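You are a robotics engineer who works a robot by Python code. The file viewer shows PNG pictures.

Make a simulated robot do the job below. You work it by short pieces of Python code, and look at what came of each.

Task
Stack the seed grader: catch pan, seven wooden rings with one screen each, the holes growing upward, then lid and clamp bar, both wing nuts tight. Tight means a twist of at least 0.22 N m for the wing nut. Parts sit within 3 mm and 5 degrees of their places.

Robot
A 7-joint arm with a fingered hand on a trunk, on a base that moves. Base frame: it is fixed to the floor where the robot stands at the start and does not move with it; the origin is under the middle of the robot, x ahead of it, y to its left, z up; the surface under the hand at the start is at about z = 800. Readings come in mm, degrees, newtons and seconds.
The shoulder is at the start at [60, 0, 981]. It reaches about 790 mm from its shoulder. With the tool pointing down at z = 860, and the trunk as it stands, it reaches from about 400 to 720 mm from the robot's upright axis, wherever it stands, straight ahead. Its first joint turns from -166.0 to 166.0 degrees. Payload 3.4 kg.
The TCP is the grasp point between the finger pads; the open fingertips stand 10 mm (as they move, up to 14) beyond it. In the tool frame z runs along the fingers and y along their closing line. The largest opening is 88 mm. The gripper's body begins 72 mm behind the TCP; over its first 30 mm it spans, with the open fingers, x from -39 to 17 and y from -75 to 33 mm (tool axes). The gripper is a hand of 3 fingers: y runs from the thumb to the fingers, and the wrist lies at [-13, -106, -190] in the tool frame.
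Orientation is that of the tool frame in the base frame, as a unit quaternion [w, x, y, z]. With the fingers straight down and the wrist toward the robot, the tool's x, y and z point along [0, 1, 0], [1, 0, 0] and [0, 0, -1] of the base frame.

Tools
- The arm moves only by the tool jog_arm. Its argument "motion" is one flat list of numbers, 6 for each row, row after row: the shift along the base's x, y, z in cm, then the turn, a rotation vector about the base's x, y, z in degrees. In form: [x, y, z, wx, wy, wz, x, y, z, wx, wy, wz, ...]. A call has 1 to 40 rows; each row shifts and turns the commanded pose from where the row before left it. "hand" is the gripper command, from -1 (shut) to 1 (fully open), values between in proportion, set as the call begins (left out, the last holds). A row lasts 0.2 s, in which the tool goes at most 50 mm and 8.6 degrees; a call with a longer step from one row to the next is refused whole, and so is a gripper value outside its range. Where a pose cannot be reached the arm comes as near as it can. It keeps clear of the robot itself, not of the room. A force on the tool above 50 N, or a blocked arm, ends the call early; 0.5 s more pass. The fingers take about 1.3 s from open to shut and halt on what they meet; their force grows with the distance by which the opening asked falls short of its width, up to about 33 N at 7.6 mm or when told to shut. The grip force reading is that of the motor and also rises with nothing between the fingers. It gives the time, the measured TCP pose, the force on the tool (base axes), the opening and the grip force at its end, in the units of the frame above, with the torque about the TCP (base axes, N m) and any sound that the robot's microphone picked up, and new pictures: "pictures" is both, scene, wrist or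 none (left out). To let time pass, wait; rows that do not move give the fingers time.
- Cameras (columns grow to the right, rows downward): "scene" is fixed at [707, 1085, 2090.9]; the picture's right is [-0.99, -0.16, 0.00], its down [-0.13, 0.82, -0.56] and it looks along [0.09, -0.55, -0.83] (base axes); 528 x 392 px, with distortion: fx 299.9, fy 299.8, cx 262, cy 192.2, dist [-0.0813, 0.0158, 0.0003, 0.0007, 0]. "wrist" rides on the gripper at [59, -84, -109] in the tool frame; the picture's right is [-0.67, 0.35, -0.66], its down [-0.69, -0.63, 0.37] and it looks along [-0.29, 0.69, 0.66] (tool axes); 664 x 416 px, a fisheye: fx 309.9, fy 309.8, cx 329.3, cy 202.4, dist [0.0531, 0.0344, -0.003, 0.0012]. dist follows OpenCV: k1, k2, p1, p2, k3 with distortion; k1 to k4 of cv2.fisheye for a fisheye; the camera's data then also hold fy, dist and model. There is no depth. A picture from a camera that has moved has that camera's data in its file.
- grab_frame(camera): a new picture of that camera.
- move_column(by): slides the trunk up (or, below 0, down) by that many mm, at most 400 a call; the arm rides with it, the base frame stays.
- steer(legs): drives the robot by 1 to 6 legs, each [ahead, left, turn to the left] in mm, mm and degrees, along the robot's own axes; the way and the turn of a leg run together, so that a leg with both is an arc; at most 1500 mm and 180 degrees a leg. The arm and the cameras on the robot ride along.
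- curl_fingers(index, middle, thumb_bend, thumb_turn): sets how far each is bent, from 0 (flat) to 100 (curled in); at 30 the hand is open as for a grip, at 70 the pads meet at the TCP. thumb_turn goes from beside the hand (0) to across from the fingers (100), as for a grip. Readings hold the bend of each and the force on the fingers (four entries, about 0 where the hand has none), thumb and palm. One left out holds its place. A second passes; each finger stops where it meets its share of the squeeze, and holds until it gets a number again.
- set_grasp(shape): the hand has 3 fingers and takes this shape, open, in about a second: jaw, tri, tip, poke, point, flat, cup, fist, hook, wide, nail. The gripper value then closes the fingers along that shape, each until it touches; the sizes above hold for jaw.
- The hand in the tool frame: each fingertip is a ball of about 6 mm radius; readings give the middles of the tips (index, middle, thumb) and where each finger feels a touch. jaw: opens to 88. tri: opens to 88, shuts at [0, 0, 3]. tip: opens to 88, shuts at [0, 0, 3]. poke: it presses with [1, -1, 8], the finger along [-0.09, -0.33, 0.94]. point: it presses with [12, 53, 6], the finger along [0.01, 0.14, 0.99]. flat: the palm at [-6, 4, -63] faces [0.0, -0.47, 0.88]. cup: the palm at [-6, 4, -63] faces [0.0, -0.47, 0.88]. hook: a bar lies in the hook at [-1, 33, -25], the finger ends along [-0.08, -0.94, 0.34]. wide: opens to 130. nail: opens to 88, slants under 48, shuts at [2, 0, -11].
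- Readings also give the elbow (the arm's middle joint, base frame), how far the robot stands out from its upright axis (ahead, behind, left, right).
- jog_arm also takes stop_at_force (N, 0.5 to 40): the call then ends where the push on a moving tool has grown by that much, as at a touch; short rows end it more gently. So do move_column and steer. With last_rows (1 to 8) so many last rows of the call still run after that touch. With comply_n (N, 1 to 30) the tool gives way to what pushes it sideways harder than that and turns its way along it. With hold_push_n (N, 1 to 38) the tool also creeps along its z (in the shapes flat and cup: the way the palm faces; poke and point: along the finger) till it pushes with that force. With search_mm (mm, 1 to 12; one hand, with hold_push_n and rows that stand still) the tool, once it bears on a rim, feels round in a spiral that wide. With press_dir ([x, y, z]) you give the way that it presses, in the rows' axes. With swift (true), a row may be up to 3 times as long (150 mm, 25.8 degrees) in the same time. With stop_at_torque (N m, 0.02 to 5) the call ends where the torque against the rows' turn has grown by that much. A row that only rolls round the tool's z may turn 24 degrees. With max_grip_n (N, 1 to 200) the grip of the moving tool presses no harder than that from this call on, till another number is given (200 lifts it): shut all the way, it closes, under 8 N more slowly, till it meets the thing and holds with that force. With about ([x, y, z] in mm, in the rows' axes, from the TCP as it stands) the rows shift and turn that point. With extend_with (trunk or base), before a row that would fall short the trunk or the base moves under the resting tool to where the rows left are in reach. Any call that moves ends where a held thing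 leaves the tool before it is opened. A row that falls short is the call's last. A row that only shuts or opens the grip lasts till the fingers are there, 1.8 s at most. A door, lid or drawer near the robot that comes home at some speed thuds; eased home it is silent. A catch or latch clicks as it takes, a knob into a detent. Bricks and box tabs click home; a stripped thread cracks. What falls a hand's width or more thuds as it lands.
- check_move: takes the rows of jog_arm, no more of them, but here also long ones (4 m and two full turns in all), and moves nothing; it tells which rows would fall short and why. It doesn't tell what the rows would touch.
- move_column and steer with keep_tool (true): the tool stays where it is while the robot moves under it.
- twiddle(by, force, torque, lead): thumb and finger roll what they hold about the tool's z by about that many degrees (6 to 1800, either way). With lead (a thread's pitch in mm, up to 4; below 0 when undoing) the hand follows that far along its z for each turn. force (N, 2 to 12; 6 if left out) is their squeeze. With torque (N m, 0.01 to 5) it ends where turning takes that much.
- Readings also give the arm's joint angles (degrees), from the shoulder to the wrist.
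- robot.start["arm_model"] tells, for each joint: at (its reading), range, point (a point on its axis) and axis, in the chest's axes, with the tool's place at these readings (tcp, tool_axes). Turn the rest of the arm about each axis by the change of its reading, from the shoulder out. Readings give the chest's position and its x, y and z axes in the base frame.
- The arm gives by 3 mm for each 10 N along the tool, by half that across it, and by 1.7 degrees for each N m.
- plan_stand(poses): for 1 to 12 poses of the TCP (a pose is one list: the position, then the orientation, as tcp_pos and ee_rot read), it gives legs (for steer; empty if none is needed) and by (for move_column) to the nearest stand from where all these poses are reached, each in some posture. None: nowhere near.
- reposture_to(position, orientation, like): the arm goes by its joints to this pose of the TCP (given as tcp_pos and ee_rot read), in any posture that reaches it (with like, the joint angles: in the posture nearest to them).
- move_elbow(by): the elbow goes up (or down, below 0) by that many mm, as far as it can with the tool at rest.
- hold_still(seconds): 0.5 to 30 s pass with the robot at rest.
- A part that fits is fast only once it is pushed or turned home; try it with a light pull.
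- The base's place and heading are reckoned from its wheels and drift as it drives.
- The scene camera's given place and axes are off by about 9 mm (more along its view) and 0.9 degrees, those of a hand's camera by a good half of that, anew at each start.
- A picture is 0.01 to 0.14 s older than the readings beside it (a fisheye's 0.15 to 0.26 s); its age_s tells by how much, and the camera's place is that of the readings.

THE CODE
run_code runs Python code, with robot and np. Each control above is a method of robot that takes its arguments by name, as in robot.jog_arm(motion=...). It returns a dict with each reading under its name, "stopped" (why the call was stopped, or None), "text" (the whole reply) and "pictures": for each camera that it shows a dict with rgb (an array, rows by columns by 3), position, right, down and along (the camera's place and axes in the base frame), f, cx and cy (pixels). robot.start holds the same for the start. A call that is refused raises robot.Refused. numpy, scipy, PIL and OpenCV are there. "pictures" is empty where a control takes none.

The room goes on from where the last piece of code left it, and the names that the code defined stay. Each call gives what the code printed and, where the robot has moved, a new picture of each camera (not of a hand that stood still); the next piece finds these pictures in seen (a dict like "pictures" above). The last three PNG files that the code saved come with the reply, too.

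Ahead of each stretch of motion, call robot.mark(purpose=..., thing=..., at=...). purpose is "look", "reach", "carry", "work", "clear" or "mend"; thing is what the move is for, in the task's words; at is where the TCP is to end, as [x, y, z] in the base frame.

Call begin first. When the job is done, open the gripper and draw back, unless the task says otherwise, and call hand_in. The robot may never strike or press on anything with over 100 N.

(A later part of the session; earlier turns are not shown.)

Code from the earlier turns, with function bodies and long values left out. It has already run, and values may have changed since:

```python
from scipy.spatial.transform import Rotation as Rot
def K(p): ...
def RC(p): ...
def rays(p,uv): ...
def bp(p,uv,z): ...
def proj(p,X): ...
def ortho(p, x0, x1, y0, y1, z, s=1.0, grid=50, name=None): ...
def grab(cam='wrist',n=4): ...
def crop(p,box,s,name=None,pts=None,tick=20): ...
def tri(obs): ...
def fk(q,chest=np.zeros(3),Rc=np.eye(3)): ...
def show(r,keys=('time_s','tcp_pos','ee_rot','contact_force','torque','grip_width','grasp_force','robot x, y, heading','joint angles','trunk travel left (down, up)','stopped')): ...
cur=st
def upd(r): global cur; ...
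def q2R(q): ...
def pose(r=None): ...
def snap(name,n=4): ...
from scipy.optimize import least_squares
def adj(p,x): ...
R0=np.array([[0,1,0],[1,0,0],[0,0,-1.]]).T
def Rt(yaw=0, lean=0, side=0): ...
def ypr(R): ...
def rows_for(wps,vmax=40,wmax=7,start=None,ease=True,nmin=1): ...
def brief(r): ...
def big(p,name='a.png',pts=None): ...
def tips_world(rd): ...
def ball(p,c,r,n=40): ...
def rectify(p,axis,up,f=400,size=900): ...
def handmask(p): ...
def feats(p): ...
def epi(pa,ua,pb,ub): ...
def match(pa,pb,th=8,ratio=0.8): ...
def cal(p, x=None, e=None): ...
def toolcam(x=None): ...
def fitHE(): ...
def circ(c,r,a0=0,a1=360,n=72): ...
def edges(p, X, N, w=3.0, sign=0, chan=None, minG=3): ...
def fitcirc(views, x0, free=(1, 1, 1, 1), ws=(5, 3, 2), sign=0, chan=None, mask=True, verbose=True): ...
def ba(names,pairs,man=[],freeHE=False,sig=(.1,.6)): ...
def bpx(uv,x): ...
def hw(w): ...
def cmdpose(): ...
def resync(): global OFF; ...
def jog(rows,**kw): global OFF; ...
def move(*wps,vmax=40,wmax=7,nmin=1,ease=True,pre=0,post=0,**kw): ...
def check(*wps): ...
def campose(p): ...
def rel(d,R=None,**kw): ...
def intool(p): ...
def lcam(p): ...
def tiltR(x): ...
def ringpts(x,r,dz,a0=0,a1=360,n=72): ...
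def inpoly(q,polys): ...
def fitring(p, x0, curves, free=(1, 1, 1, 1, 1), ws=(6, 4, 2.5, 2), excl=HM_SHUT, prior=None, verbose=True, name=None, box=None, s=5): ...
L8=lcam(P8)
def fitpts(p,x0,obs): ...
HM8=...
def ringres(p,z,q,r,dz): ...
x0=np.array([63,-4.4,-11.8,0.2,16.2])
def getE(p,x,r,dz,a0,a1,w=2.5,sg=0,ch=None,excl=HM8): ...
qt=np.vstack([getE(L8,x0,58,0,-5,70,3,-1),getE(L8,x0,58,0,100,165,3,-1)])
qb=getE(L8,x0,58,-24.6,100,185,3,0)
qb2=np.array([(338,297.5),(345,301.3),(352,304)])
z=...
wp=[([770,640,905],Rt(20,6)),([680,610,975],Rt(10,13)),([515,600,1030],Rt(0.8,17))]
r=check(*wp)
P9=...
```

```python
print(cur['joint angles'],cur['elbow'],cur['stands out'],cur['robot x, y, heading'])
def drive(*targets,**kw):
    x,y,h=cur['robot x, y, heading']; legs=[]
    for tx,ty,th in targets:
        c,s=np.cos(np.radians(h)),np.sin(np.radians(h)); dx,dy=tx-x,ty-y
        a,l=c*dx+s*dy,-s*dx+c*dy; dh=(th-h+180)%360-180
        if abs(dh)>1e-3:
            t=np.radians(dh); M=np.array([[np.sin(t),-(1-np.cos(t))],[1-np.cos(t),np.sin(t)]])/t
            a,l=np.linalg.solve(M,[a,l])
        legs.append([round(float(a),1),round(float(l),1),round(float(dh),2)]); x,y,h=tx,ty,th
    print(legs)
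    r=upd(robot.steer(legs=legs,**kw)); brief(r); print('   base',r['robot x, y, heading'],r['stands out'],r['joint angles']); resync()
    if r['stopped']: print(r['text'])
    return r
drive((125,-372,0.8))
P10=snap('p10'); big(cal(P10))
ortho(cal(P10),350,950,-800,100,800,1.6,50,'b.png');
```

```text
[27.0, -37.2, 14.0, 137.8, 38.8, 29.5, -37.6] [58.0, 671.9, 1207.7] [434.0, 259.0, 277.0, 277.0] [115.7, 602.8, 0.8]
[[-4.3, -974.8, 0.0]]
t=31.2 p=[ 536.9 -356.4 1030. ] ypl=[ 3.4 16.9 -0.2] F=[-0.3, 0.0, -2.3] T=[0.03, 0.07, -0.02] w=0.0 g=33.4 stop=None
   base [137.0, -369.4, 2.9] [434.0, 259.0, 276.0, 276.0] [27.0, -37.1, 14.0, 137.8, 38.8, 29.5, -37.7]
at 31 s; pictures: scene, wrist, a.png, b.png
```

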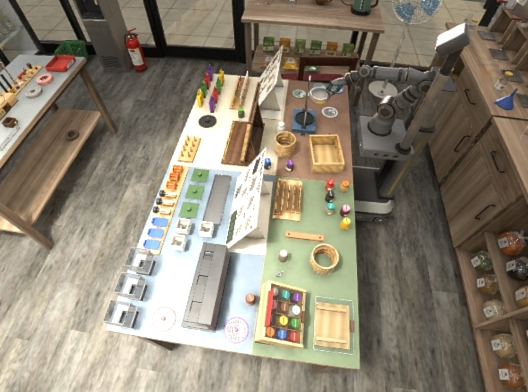

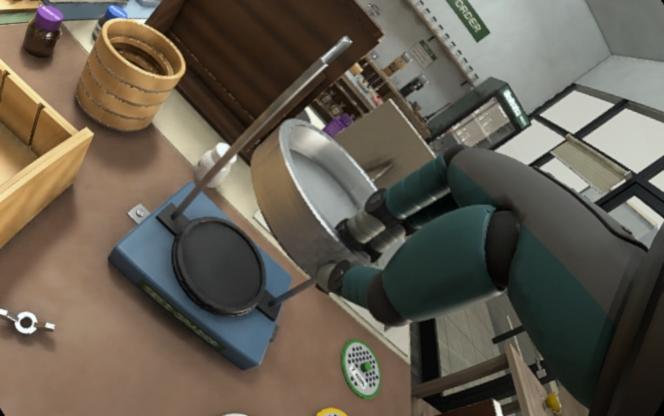

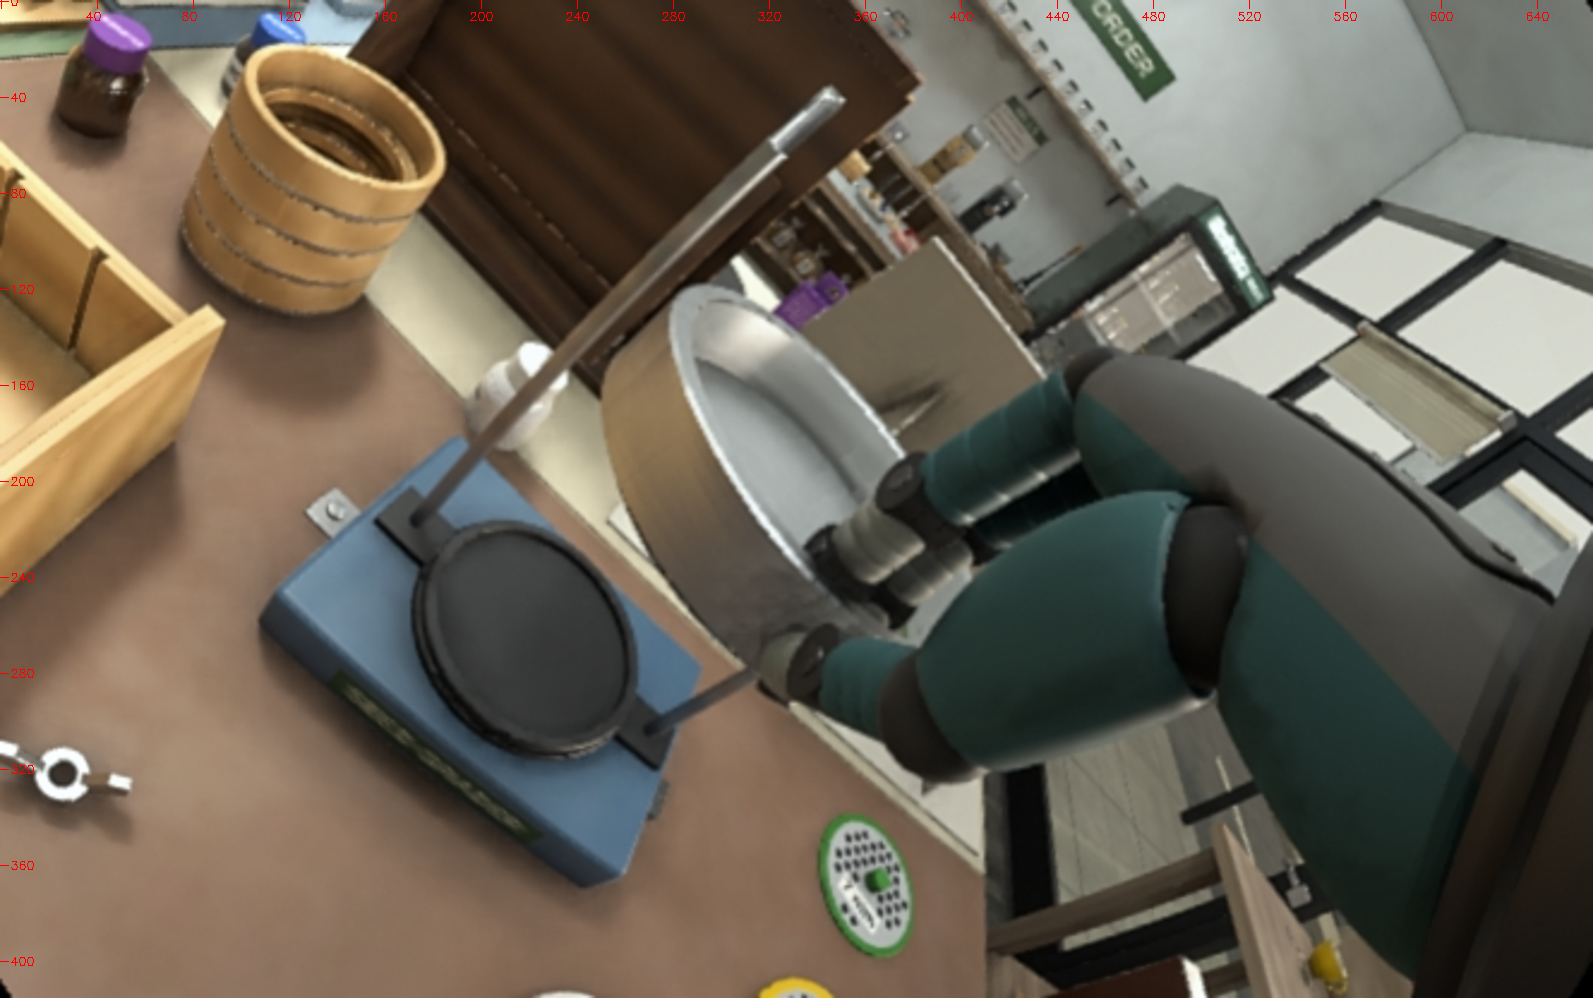

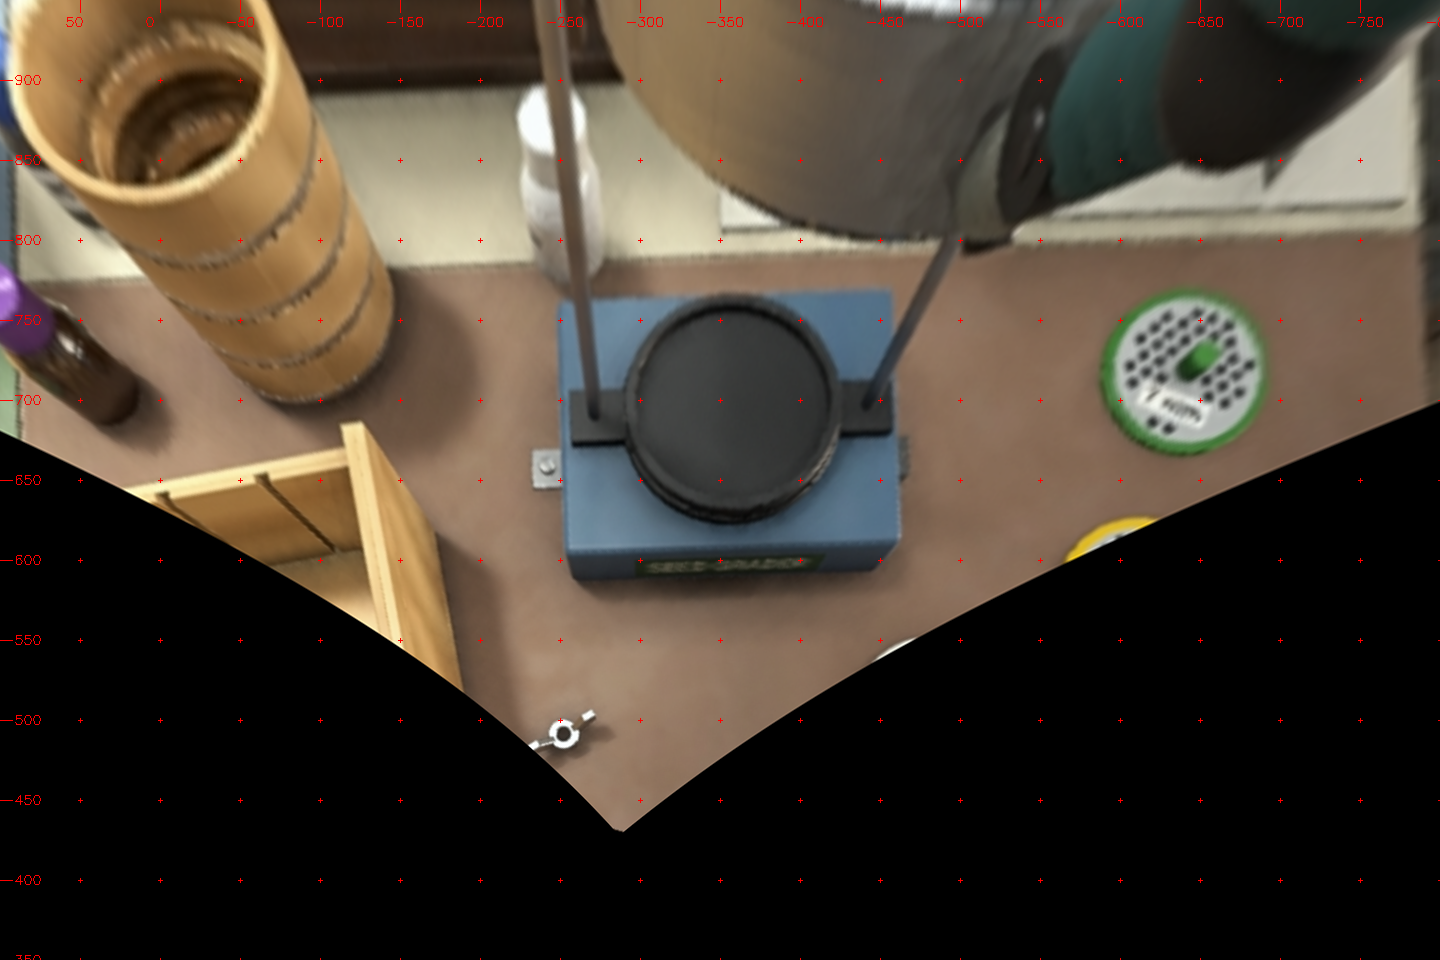

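```python
C10=cal(P10)
for z in (825,830,835,840):
    B=bp(C10,[(174,216),(271.5,304)],z); print(z,B.ravel(),np.linalg.norm(B[0]-B[1]))
print('foot',bp(C10,[(109,258),(243,369)],799).ravel())
def fitheld(p,x0,H=22.6,top=((-5,70,-1),(100,165,-1)),bot=((100,185,0),),ws=(8,5,3,2),excl=HM8,name=None,gx=-0.2,wt=1.5,freeH=True,rw=55.5,R=58,s=5):
    L=lcam(p); x=np.r_[x0[:5],-H]
    for w in ws:
        qt=np.vstack([getE(L,x[:5],R,0,a,b,w,sg,excl=excl) for a,b,sg in top]); qb=np.vstack([getE(L,x[:5],R,x[5],a,b,w,sg,excl=excl) for a,b,sg in bot])
        def f(y):
            z=y[:5]; g=z[:3]+tiltR(z)@[-rw,0,-10]
            return np.r_[ringres(L,z,qt,R,0),ringres(L,z,qb,R,y[5]),wt*(g[0]-gx),(y[5]+H)*(0.5 if freeH else 10)]
        so=least_squares(f,x,loss='cauchy',f_scale=.7); x=so.x
    print('held',x,'grip',x[:3]+tiltR(x)@[-rw,0,-10],len(qt),len(qb),'mad',np.median(np.abs(so.fun)).round(2))
    if name:
        pts=np.vstack([proj(L,ringpts(x,R,0,n=120)),proj(L,ringpts(x,R,x[5],80,260,60))])
        crop(L,(max(0,int(pts[:,0].min())-30),max(0,int(pts[:,1].min())-20),min(664,int(pts[:,0].max())+15),min(416,int(pts[:,1].max())+25)),s,name,pts)
    return x
x=fitheld(P9,[56,2,-6,0,17],bot=((100,160,0),),ws=(10,6,3,2))
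PANL=fitheld(P10,x,bot=((100,185,0),),name='a.png')
crop(C10,(100,170,310,380),5,'b.png');
```

```text
825 [ 671.3 -274.   825.   677.  -432.3  825. ] 158.32792797073654
830 [ 667.  -274.5  830.   672.5 -429.9  830. ] 155.4957042434807
835 [ 662.6 -275.   835.   668.  -427.5  835. ] 152.66348051622478
840 [ 658.2 -275.4  840.   663.6 -425.2  840. ] 149.83125678896894
foot [ 590.5 -259.3  799.   595.3 -446.2  799. ]
held [ 55.1   4.   -8.9  -1.1  21.1 -22.8] grip [-0.2  4.   1.7] 53 24 mad 0.23
held [ 55.2   5.2  -8.9  -0.7  20.6 -23. ] grip [-0.3  5.2  1.3] 51 32 mad 0.3
at 31 s; pictures: a.png, b.png
```

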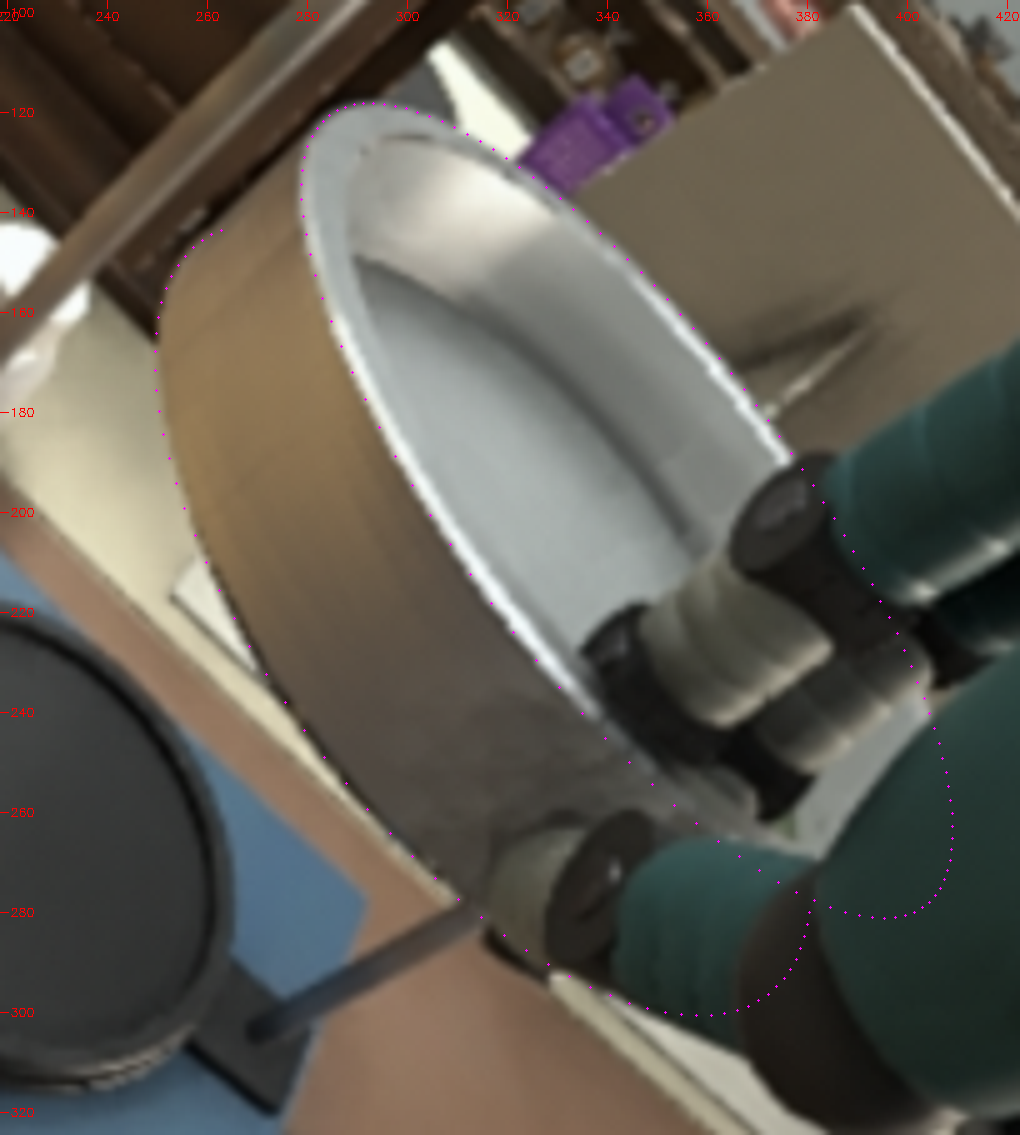

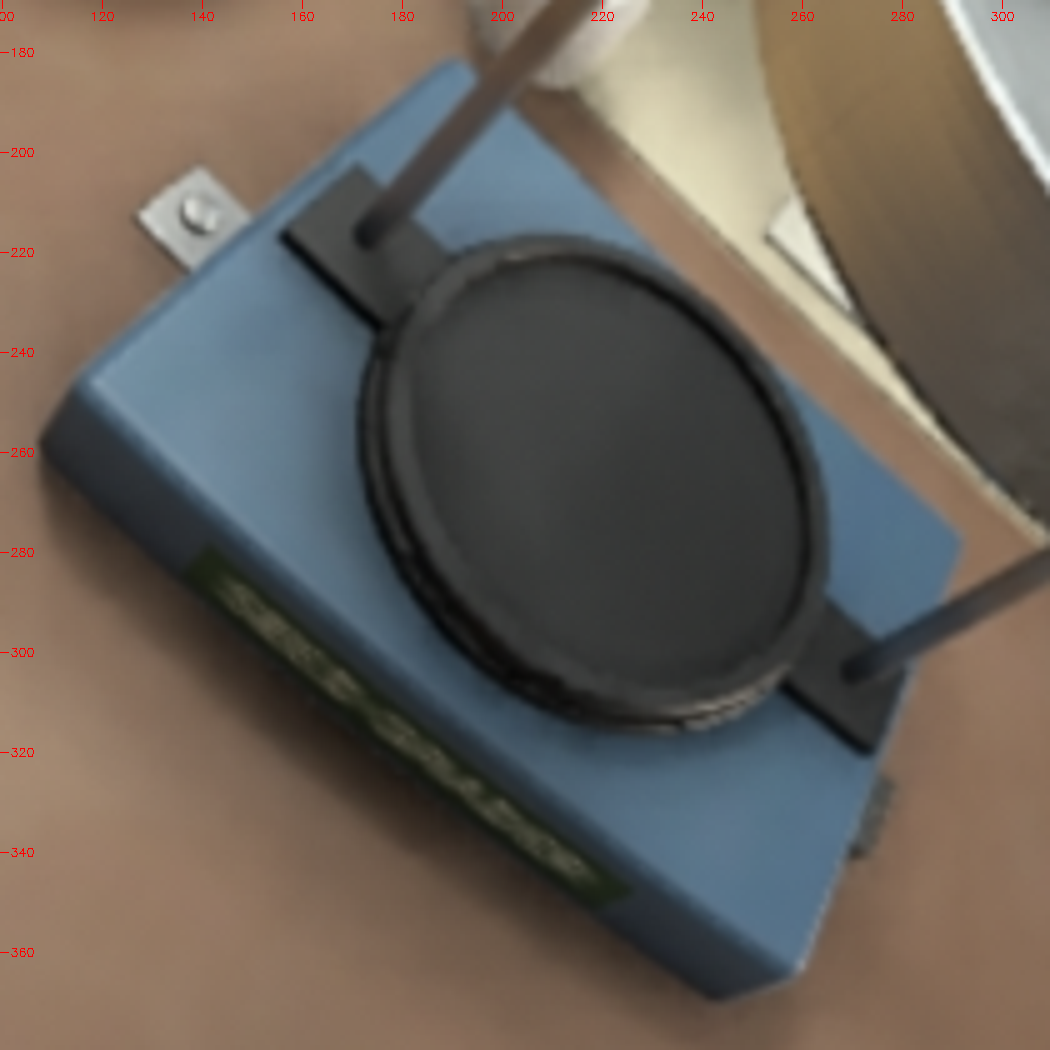

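```python
C10['rgb']=np.clip((P10['rgb']/255.)**0.6*255,0,255).astype(np.uint8)
x=fitring(C10,[661,-351,842,0,0],[(58,0,-65,65,1)],free=(1,1,0,0,0),excl=[],ws=(6,4,2))
x=fitring(C10,x,[(58,0,-65,65,1),(58,0,115,245,-1)],free=(1,1,1,0,0),excl=[],ws=(4,3,2),name='a.png',s=7)
xi=fitcirc([(C10,[(-60,60)])],[*x[:3],53],(0,0,0,1),sign=1,ws=(2,2),mask=False)
print(bp(C10,[(174,216),(271.5,304)],x[2]-7).mean(0))
SEAT=x[:3].copy()
```

```text
ring [ 656.2 -347.2  842.     0.     0. ] n [51] mad 0.27
ring [ 657.3 -347.4  841.     0.     0. ] n [52, 40] mad 0.3
circle [ 657.3 -347.4  841.    56.2] n 18 mad 0.53
[ 666.2 -351.4  834. ]
at 31 s; pictures: a.png
```

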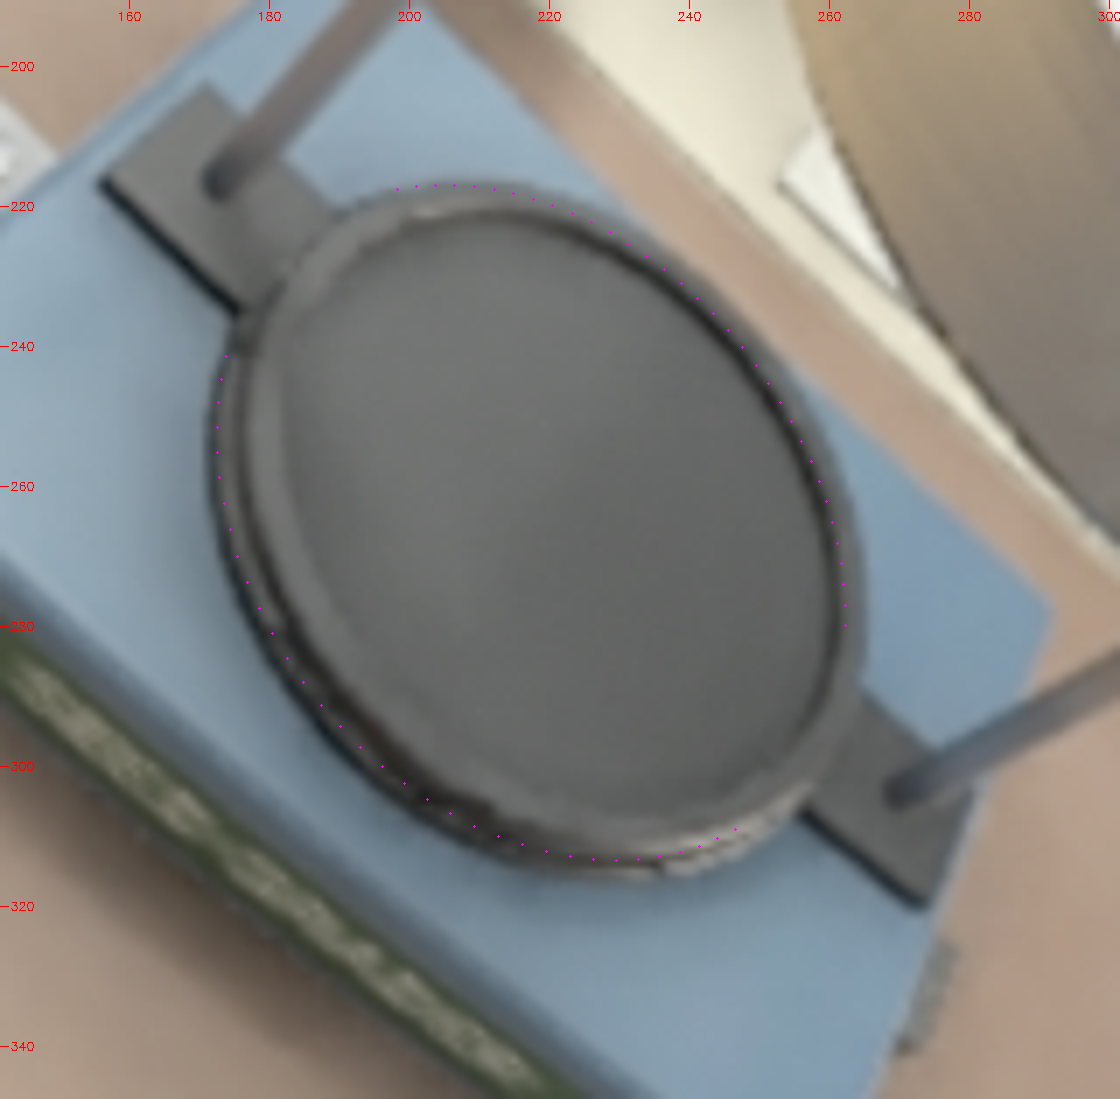

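```python
def Lframe(R): return R@R0.T   # level-tool frame axes in the world
def placepose(xL,target,yaw):
    # tool pose that puts the held ring (xL in L frame) level with its top middle at target
    RL=Rot.from_euler('z',yaw,degrees=True).as_matrix()@tiltR(xL).T
    return np.array(target,float)-RL@xL[:3],RL@R0
w=placepose(PANL,[605,-352,940],2); print(w[0],ypr(w[1]))
r=check(w,placepose(PANL,[662,-351,890],2),placepose(PANL,[662,-351,860],2))
if 'every row' in r['text']:
    move(w); print(cur['joint angles'],cur['elbow'])
    P11=snap('p11',6); C11=cal(P11)
    def gam(p,g=0.6):
        q=dict(p); q['rgb']=np.clip((p['rgb']/255.)**g*255,0,255).astype(np.uint8); return q
    crop(gam(C11),(130,110,400,360),5,'a.png',proj(C11,circ([662,-351,838],58)))
```

```text
[ 550.4 -359.1  928.8] [ 1.9 20.6  0.7]
would fall short: row 2, 3 (row 2: joint 4 at its end (1 is at the shoulder); short by 5.0 mm and 0.0 degrees; another posture of the arm reaches the last pose; with extend_with the robot looks for a place from which the rows are in reach)
fingertips at the last pose, as now bent (base frame): [[614.0, -354.0, 846.0], [615.0, -367.0, 847.0], [602.0, -359.0, 845.0]]
at 31 s; pictures: scene, wrist
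```

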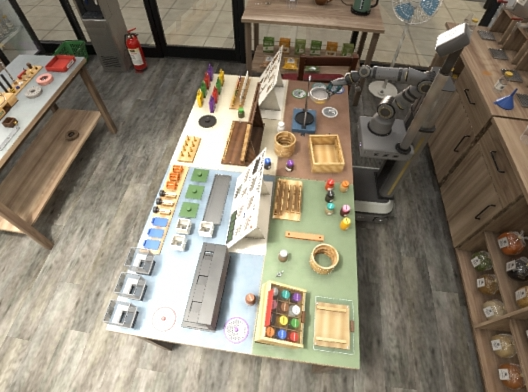

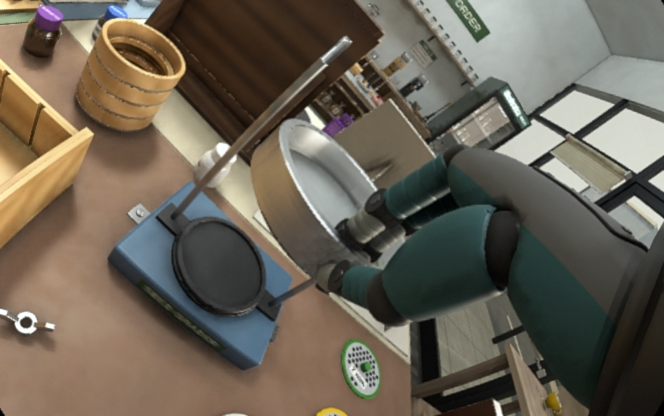

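```python
for q4 in (2,30,120,130,140,147):
    t,R,pts,ax=fk([0,0,0,q4,0,0,0]); print(q4,np.linalg.norm(pts[5]-pts[1]).round(1),end='; ')
w=placepose(PANL,[630,-352,945],2); print(w[0],ypr(w[1]))
r=check(w,placepose(PANL,[662,-351,890],2),placepose(PANL,[662,-351,860],2))
def gam(p,g=0.6):
    q=dict(p); q['rgb']=np.clip((p['rgb']/255.)**g*255,0,255).astype(np.uint8); return q
if 'every row' in r['text']:
    move(w); print(cur['joint angles'],cur['elbow'])
    P11=snap('p11',6); C11=cal(P11)
    crop(gam(C11),(130,110,400,360),5,'a.png',proj(C11,circ([662,-351,838],58)))
```

```text
2 572.2; 30 569.5; 120 347.6; 130 306.8; 140 263.9; 147 232.9; [ 575.4 -359.1  933.8] [ 1.9 20.6  0.7]
every row is in reach
fingertips at the last pose, as now bent (base frame): [[613.0, -354.0, 846.0], [614.0, -367.0, 847.0], [602.0, -359.0, 845.0]]
t=33.1 p=[ 574.3 -359.6  933.8] ypl=[ 1.9 20.5  1.1] F=[0.2, 0.4, -1.4] T=[-0.02, 0.06, -0.01] w=0.0 g=33.7 stop=None
   meas-cmd [-1.1 -0.5  0. ] rot [0.3 0.2 0.1] ff [22.3, 11.2, 0.0, 0.1, 33.5, 0.1] touch [[5.4, 3.5, 2.7], [-8.6, 3.4, 2.4], [0.5, -2.4, 3.5]]
[-32.3, -23.2, -35.5, 146.7, 49.0, -8.4, -59.2] [144.7, -426.0, 1232.1]
at 33 s; pictures: scene, wrist, a.png
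```

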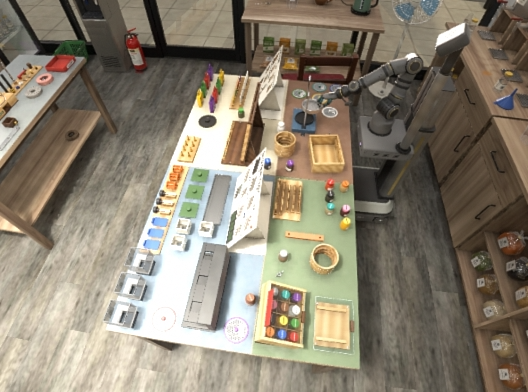

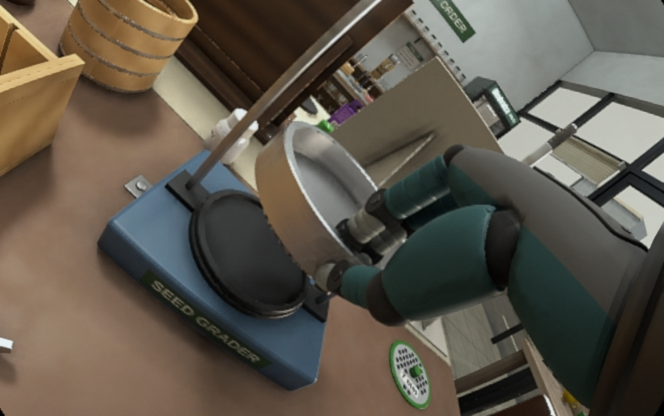

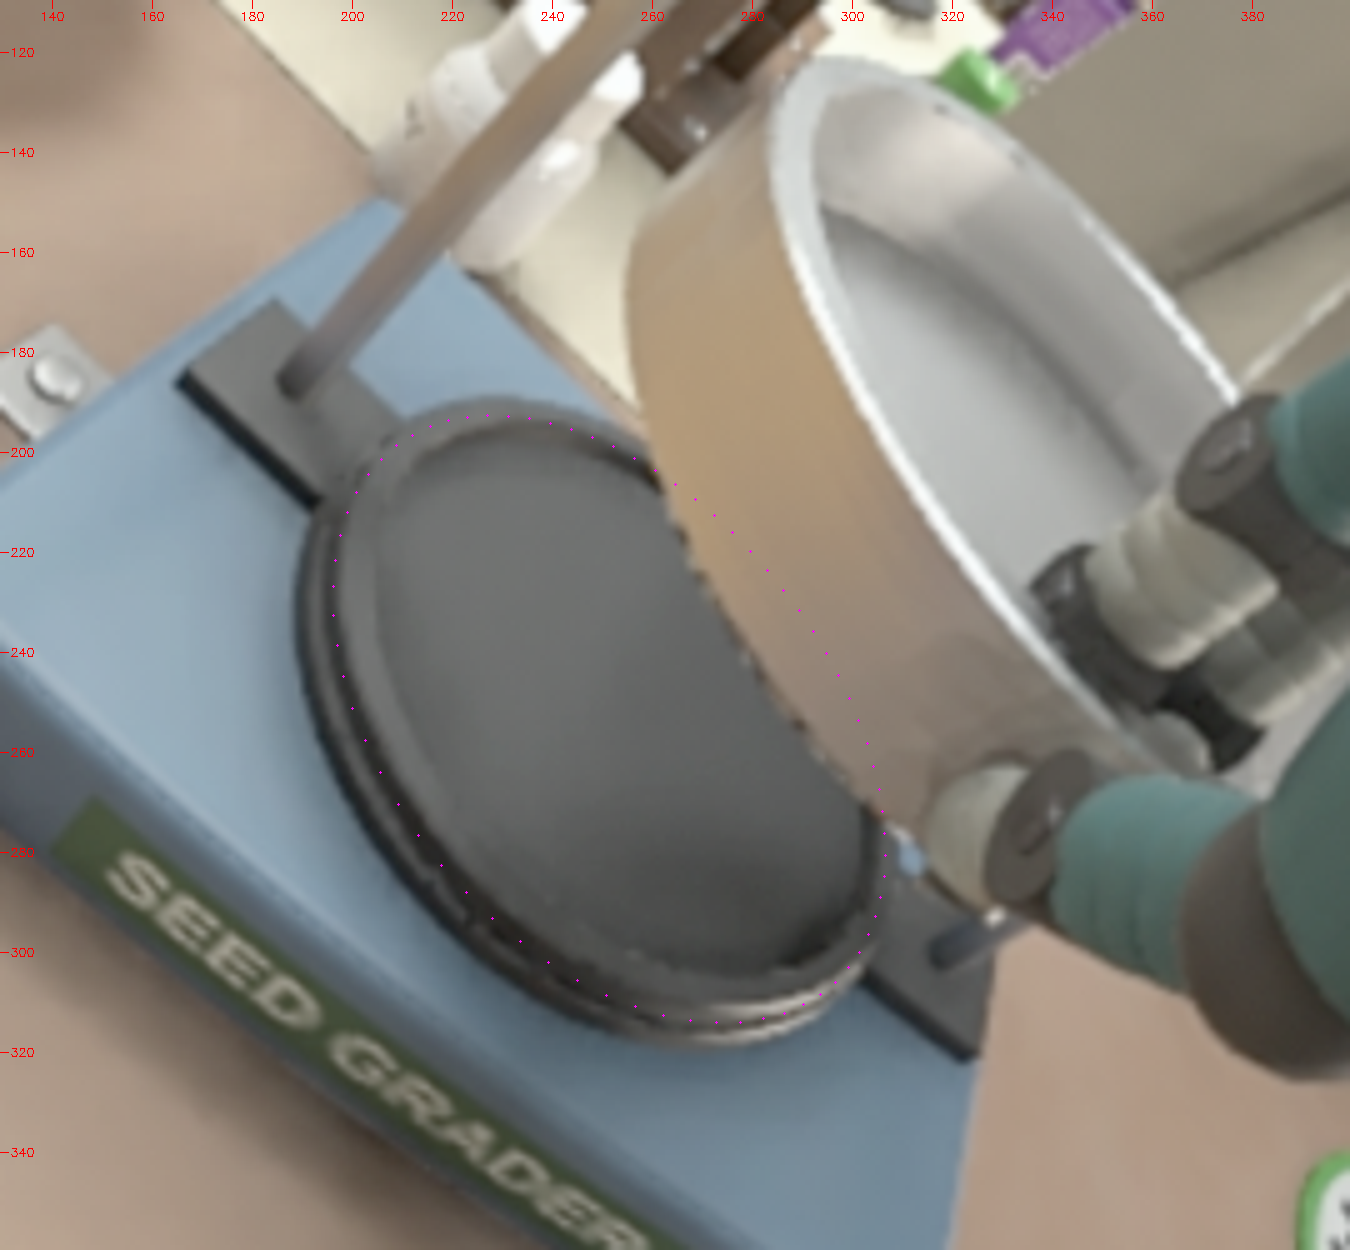

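```python
ua,ub,e=match(cal(P10),cal(P11),2); print(len(ua))
man=[{'p10':(155.5,216.5),'p11':(165,186)},{'p10':(171,202.5),'p11':(184,169.3)},{'p10':(273.5,320.5),'p11':(322,322.5)},{'p10':(139.5,212.5),'p11':(141,185)},{'p10':(173,216.7),'p11':(188,186)},{'p10':(270.3,303.5),'p11':(318.3,300.8)}]
C,xx=ba(['p10','p11'],[('p10','p11',ua,ub)],man)
for m in man: print(tri([(C[n],uv) for n,uv in m.items()]))
G10,G11=gam(C['p10']),gam(C['p11'])
x=fitcirc([(G10,[(-65,60)]),(G11,[(35,65)])],[663,-351,842,58],(1,1,0,1),sign=1,ws=(3,2),mask=False)
def fitman(obs,x0,free):
    x=np.array(x0,float); fr=np.array(free,bool)
    def f(y):
        z=x.copy(); z[fr]=y
        return np.concatenate([ringres(p,np.r_[z[:3],0,0],np.array(q,float),z[3]+dr,0) for p,q,dr in obs])
    s=least_squares(f,x[fr],loss='soft_l1'); x[fr]=s.x; print('man',x,np.round(s.fun,1)); return x
x=fitman([(G10,[(210,216),(245,236),(265,275),(177,255),(190.5,284),(210,303.5),(240,310.5)],0),(G11,[(230,189),(250,192.5),(197.5,228),(203,257),(222,284.5),(248,302),(275,309.5),(299,301),(307.5,280)],0)],[663,-351,842,58],(1,1,1,1))
xi=fitman([(G10,[(210,220.3),(245,241),(260.7,278),(182,255),(235,307)],0),(G11,[(230,193.3),(250,197.5),(205,230),(209,253),(275,304.5),(303,283)],0)],x-[0,0,0,5],(1,1,0,1))
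crop(G11,(180,170,330,330),8,'a.png',np.vstack([proj(G11,circ(x[:3],x[3])),proj(G11,circ(xi[:3],xi[3]))]))
PANL=fitheld(P11,PANL,bot=((100,140,0),(150,185,0)),name='b.png')
```

```text
198
[[0.0, 0.0, 0.0, 0.0, 0.0, 0.0], [0.07, -0.02, 0.05, -0.25, -0.43, -0.08], [-0.09, 0.03, -0.06, 0.25, 0.43, 0.08]]
(array([ 645. , -262.2,  832.9]), [[0.1, 0.1], [-0.1, -0.1]])
(array([ 670.6, -261.3,  837.7]), [[-0.2, -0.1], [0.2, 0.1]])
(array([ 653.2, -440.8,  831.1]), [[0.0, 0.2], [-0.1, -0.3]])
(array([ 653.9, -243.2,  805.7]), [[0.1, 0.0], [-0.1, -0.0]])
(array([ 656. , -275. ,  840.2]), [[-0.2, -0.1], [0.3, 0.2]])
(array([ 660.5, -422.7,  842. ]), [[0.1, 0.4], [-0.1, -0.5]])
circle [ 660.9 -349.7  842.    58.5] n 50 mad 0.14
man [ 661.9 -348.9  841.9   57.6] [ 0.2  2.1 -0.3 -0.1  1.8  0.4 -0.7  0.2 -1.2  0.5 -1.9 -1.7  0.5  0.7 -0.1 -0.2]
man [ 661.5 -349.5  841.9   52.4] [ 0.1  2.5  0.8  0.1 -0.8 -1.  -0.7  1.5 -0.4  0.2 -0.3]
held [ 55.3   2.6  -8.6  -0.   20.3 -22.5] grip [-0.2  2.6  1.3] 48 28 mad 0.21
at 33 s; pictures: a.png, b.png
```

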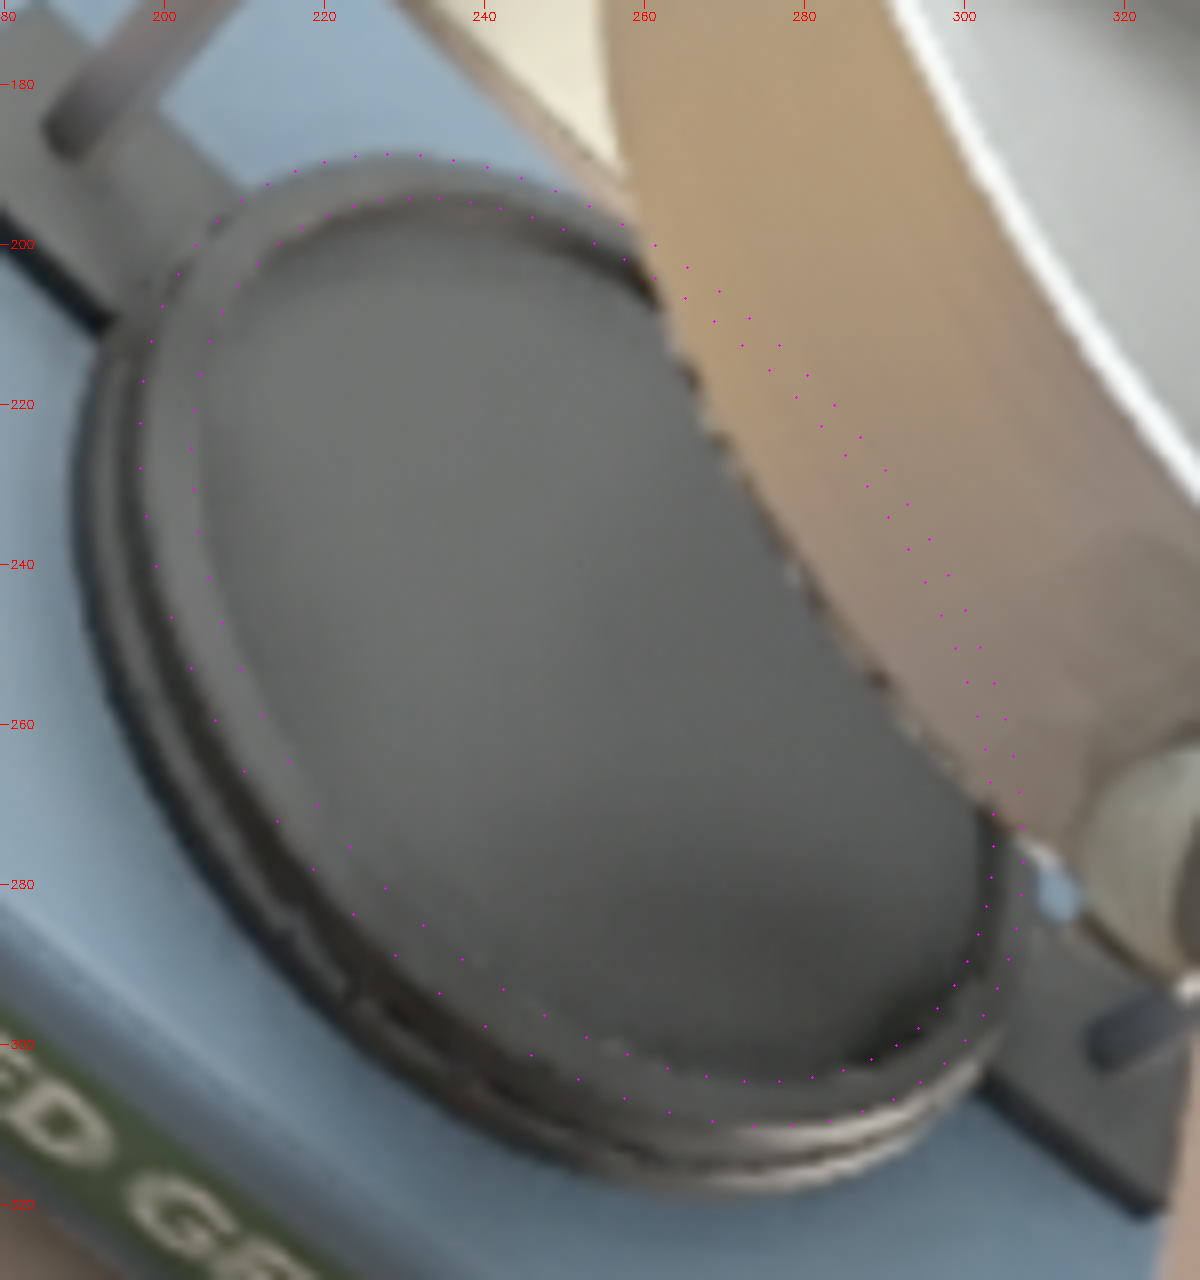

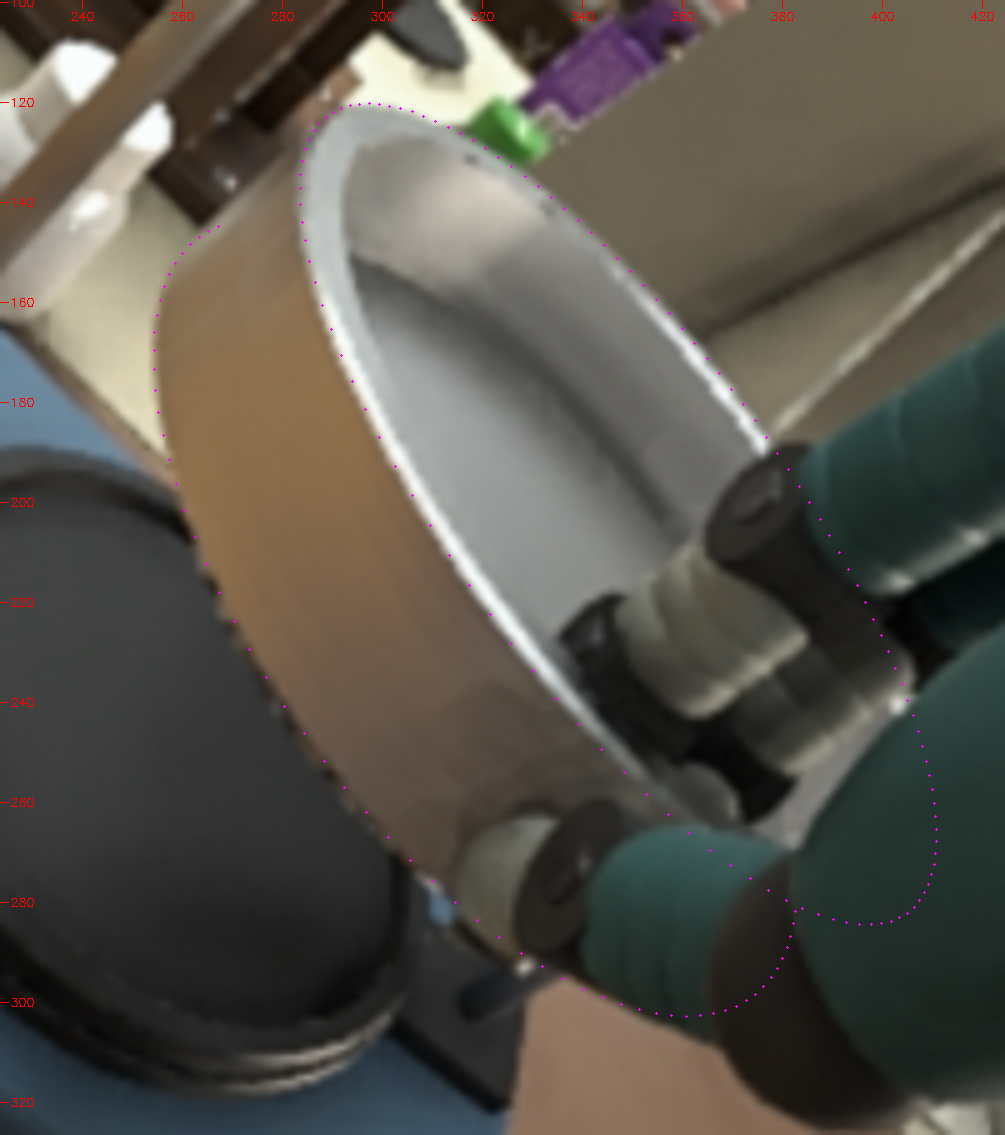

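```python
SEAT=np.array([661.2,-349.4,842.])
robot.mark(purpose='carry',thing='catch pan',at=[606,-354,855])
w1=placepose(PANL,SEAT+[-6,0,68],2); w2=placepose(PANL,SEAT+[0,0,36],2)
move(w1,w2,vmax=25); print(cur['joint angles'])
P12=snap('p12',6); C12=cal(P12)
PANL=fitheld(P12,PANL,bot=((100,185,0),))
def held2world(P,xL):
    p,R=campose(P); RL=Lframe(R); n=RL@tiltR(xL)@[0,0,1]
    return p+RL@xL[:3],np.degrees(np.array([-n[1],n[0]]))
print(held2world(P12,PANL))
crop(gam(C12),(200,100,420,340),5,'a.png',np.vstack([proj(C12,circ(SEAT,58,60,270)),proj(C12,circ(SEAT,53,60,270))]));
```

```text
t=34.8 p=[ 605.4 -356.7  865.8] ypl=[ 1.8 20.4  0.2] F=[0.0, 0.8, -0.9] T=[-0.01, 0.06, -0.01] w=0.0 g=33.0 stop=None
   meas-cmd [-1.5 -3.  -1.1] rot [ 0.2 -0.1 -0.2] ff [22.4, 10.9, 0.1, 0.0, 33.3, 0.1] touch [[4.9, 2.8, 2.5], [-9.0, 2.2, 2.0], [1.4, -3.3, 2.7]]
[-89.5, -16.7, -92.1, 143.8, 19.0, -23.7, -32.3]
held [ 55.5   1.1  -8.5   0.4  19.8 -22.7] grip [-0.1  1.1  0.9] 43 33 mad 0.27
(array([ 661. , -352.9,  877.7]), array([ 0.6, -0.6]))
at 35 s; pictures: scene, wrist, a.png
```

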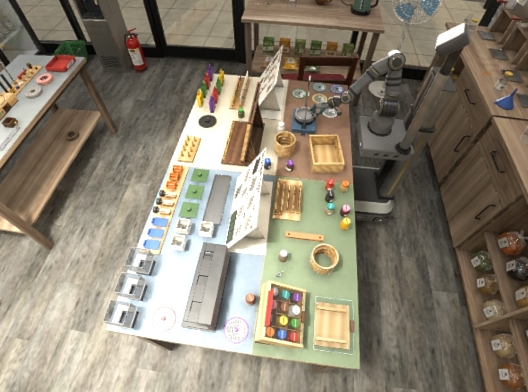

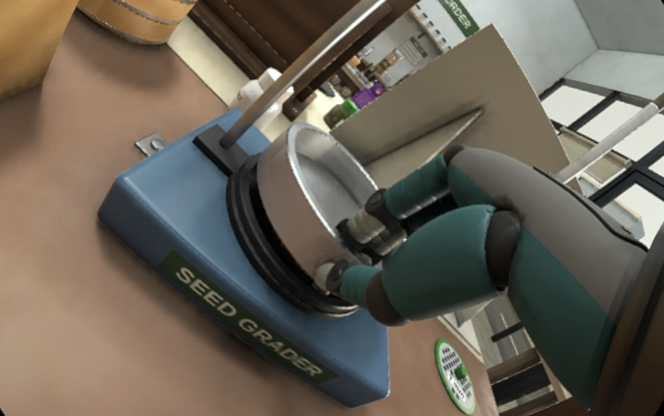

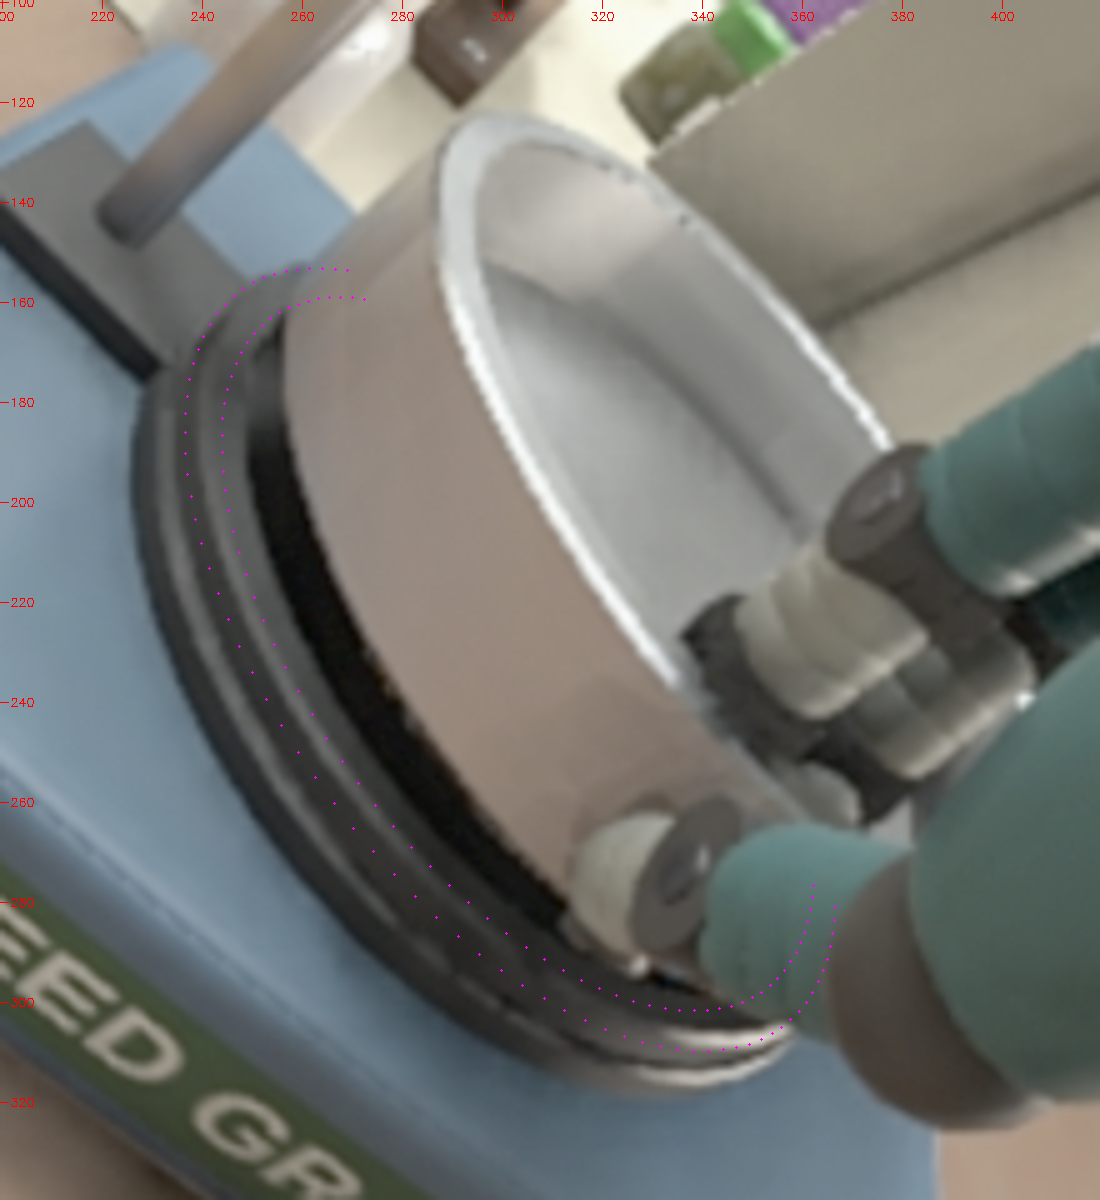

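```python
G12=gam(C12)
for z in (841,842,843,844):
    x=fitring(G12,[662,-349.5,z,0,0],[(58,0,100,185,-1),(58,0,62,72,1)],free=(1,1,0,0,0),excl=[],ws=(3,2,1.5))
x=fitring(G12,[662,-349.5,843,0,0],[(58,0,100,185,-1),(58,0,62,72,1),(58,0,212,232,1)],free=(1,1,1,0,0),excl=[],ws=(3,2,1.5),name='a.png',s=6)
```

```text
ring [ 665.  -350.2  841.     0.     0. ] n [33, 2] mad 0.11
ring [ 663.7 -350.1  842.     0.     0. ] n [33, 2] mad 0.08
ring [ 662.4 -349.9  843.     0.     0. ] n [33, 2] mad 0.12
ring [ 661.2 -349.6  844.     0.     0. ] n [31, 2] mad 0.11
ring [ 664.3 -350.   841.6    0.     0. ] n [33, 2, 8] mad 0.12
at 35 s; pictures: a.png
```

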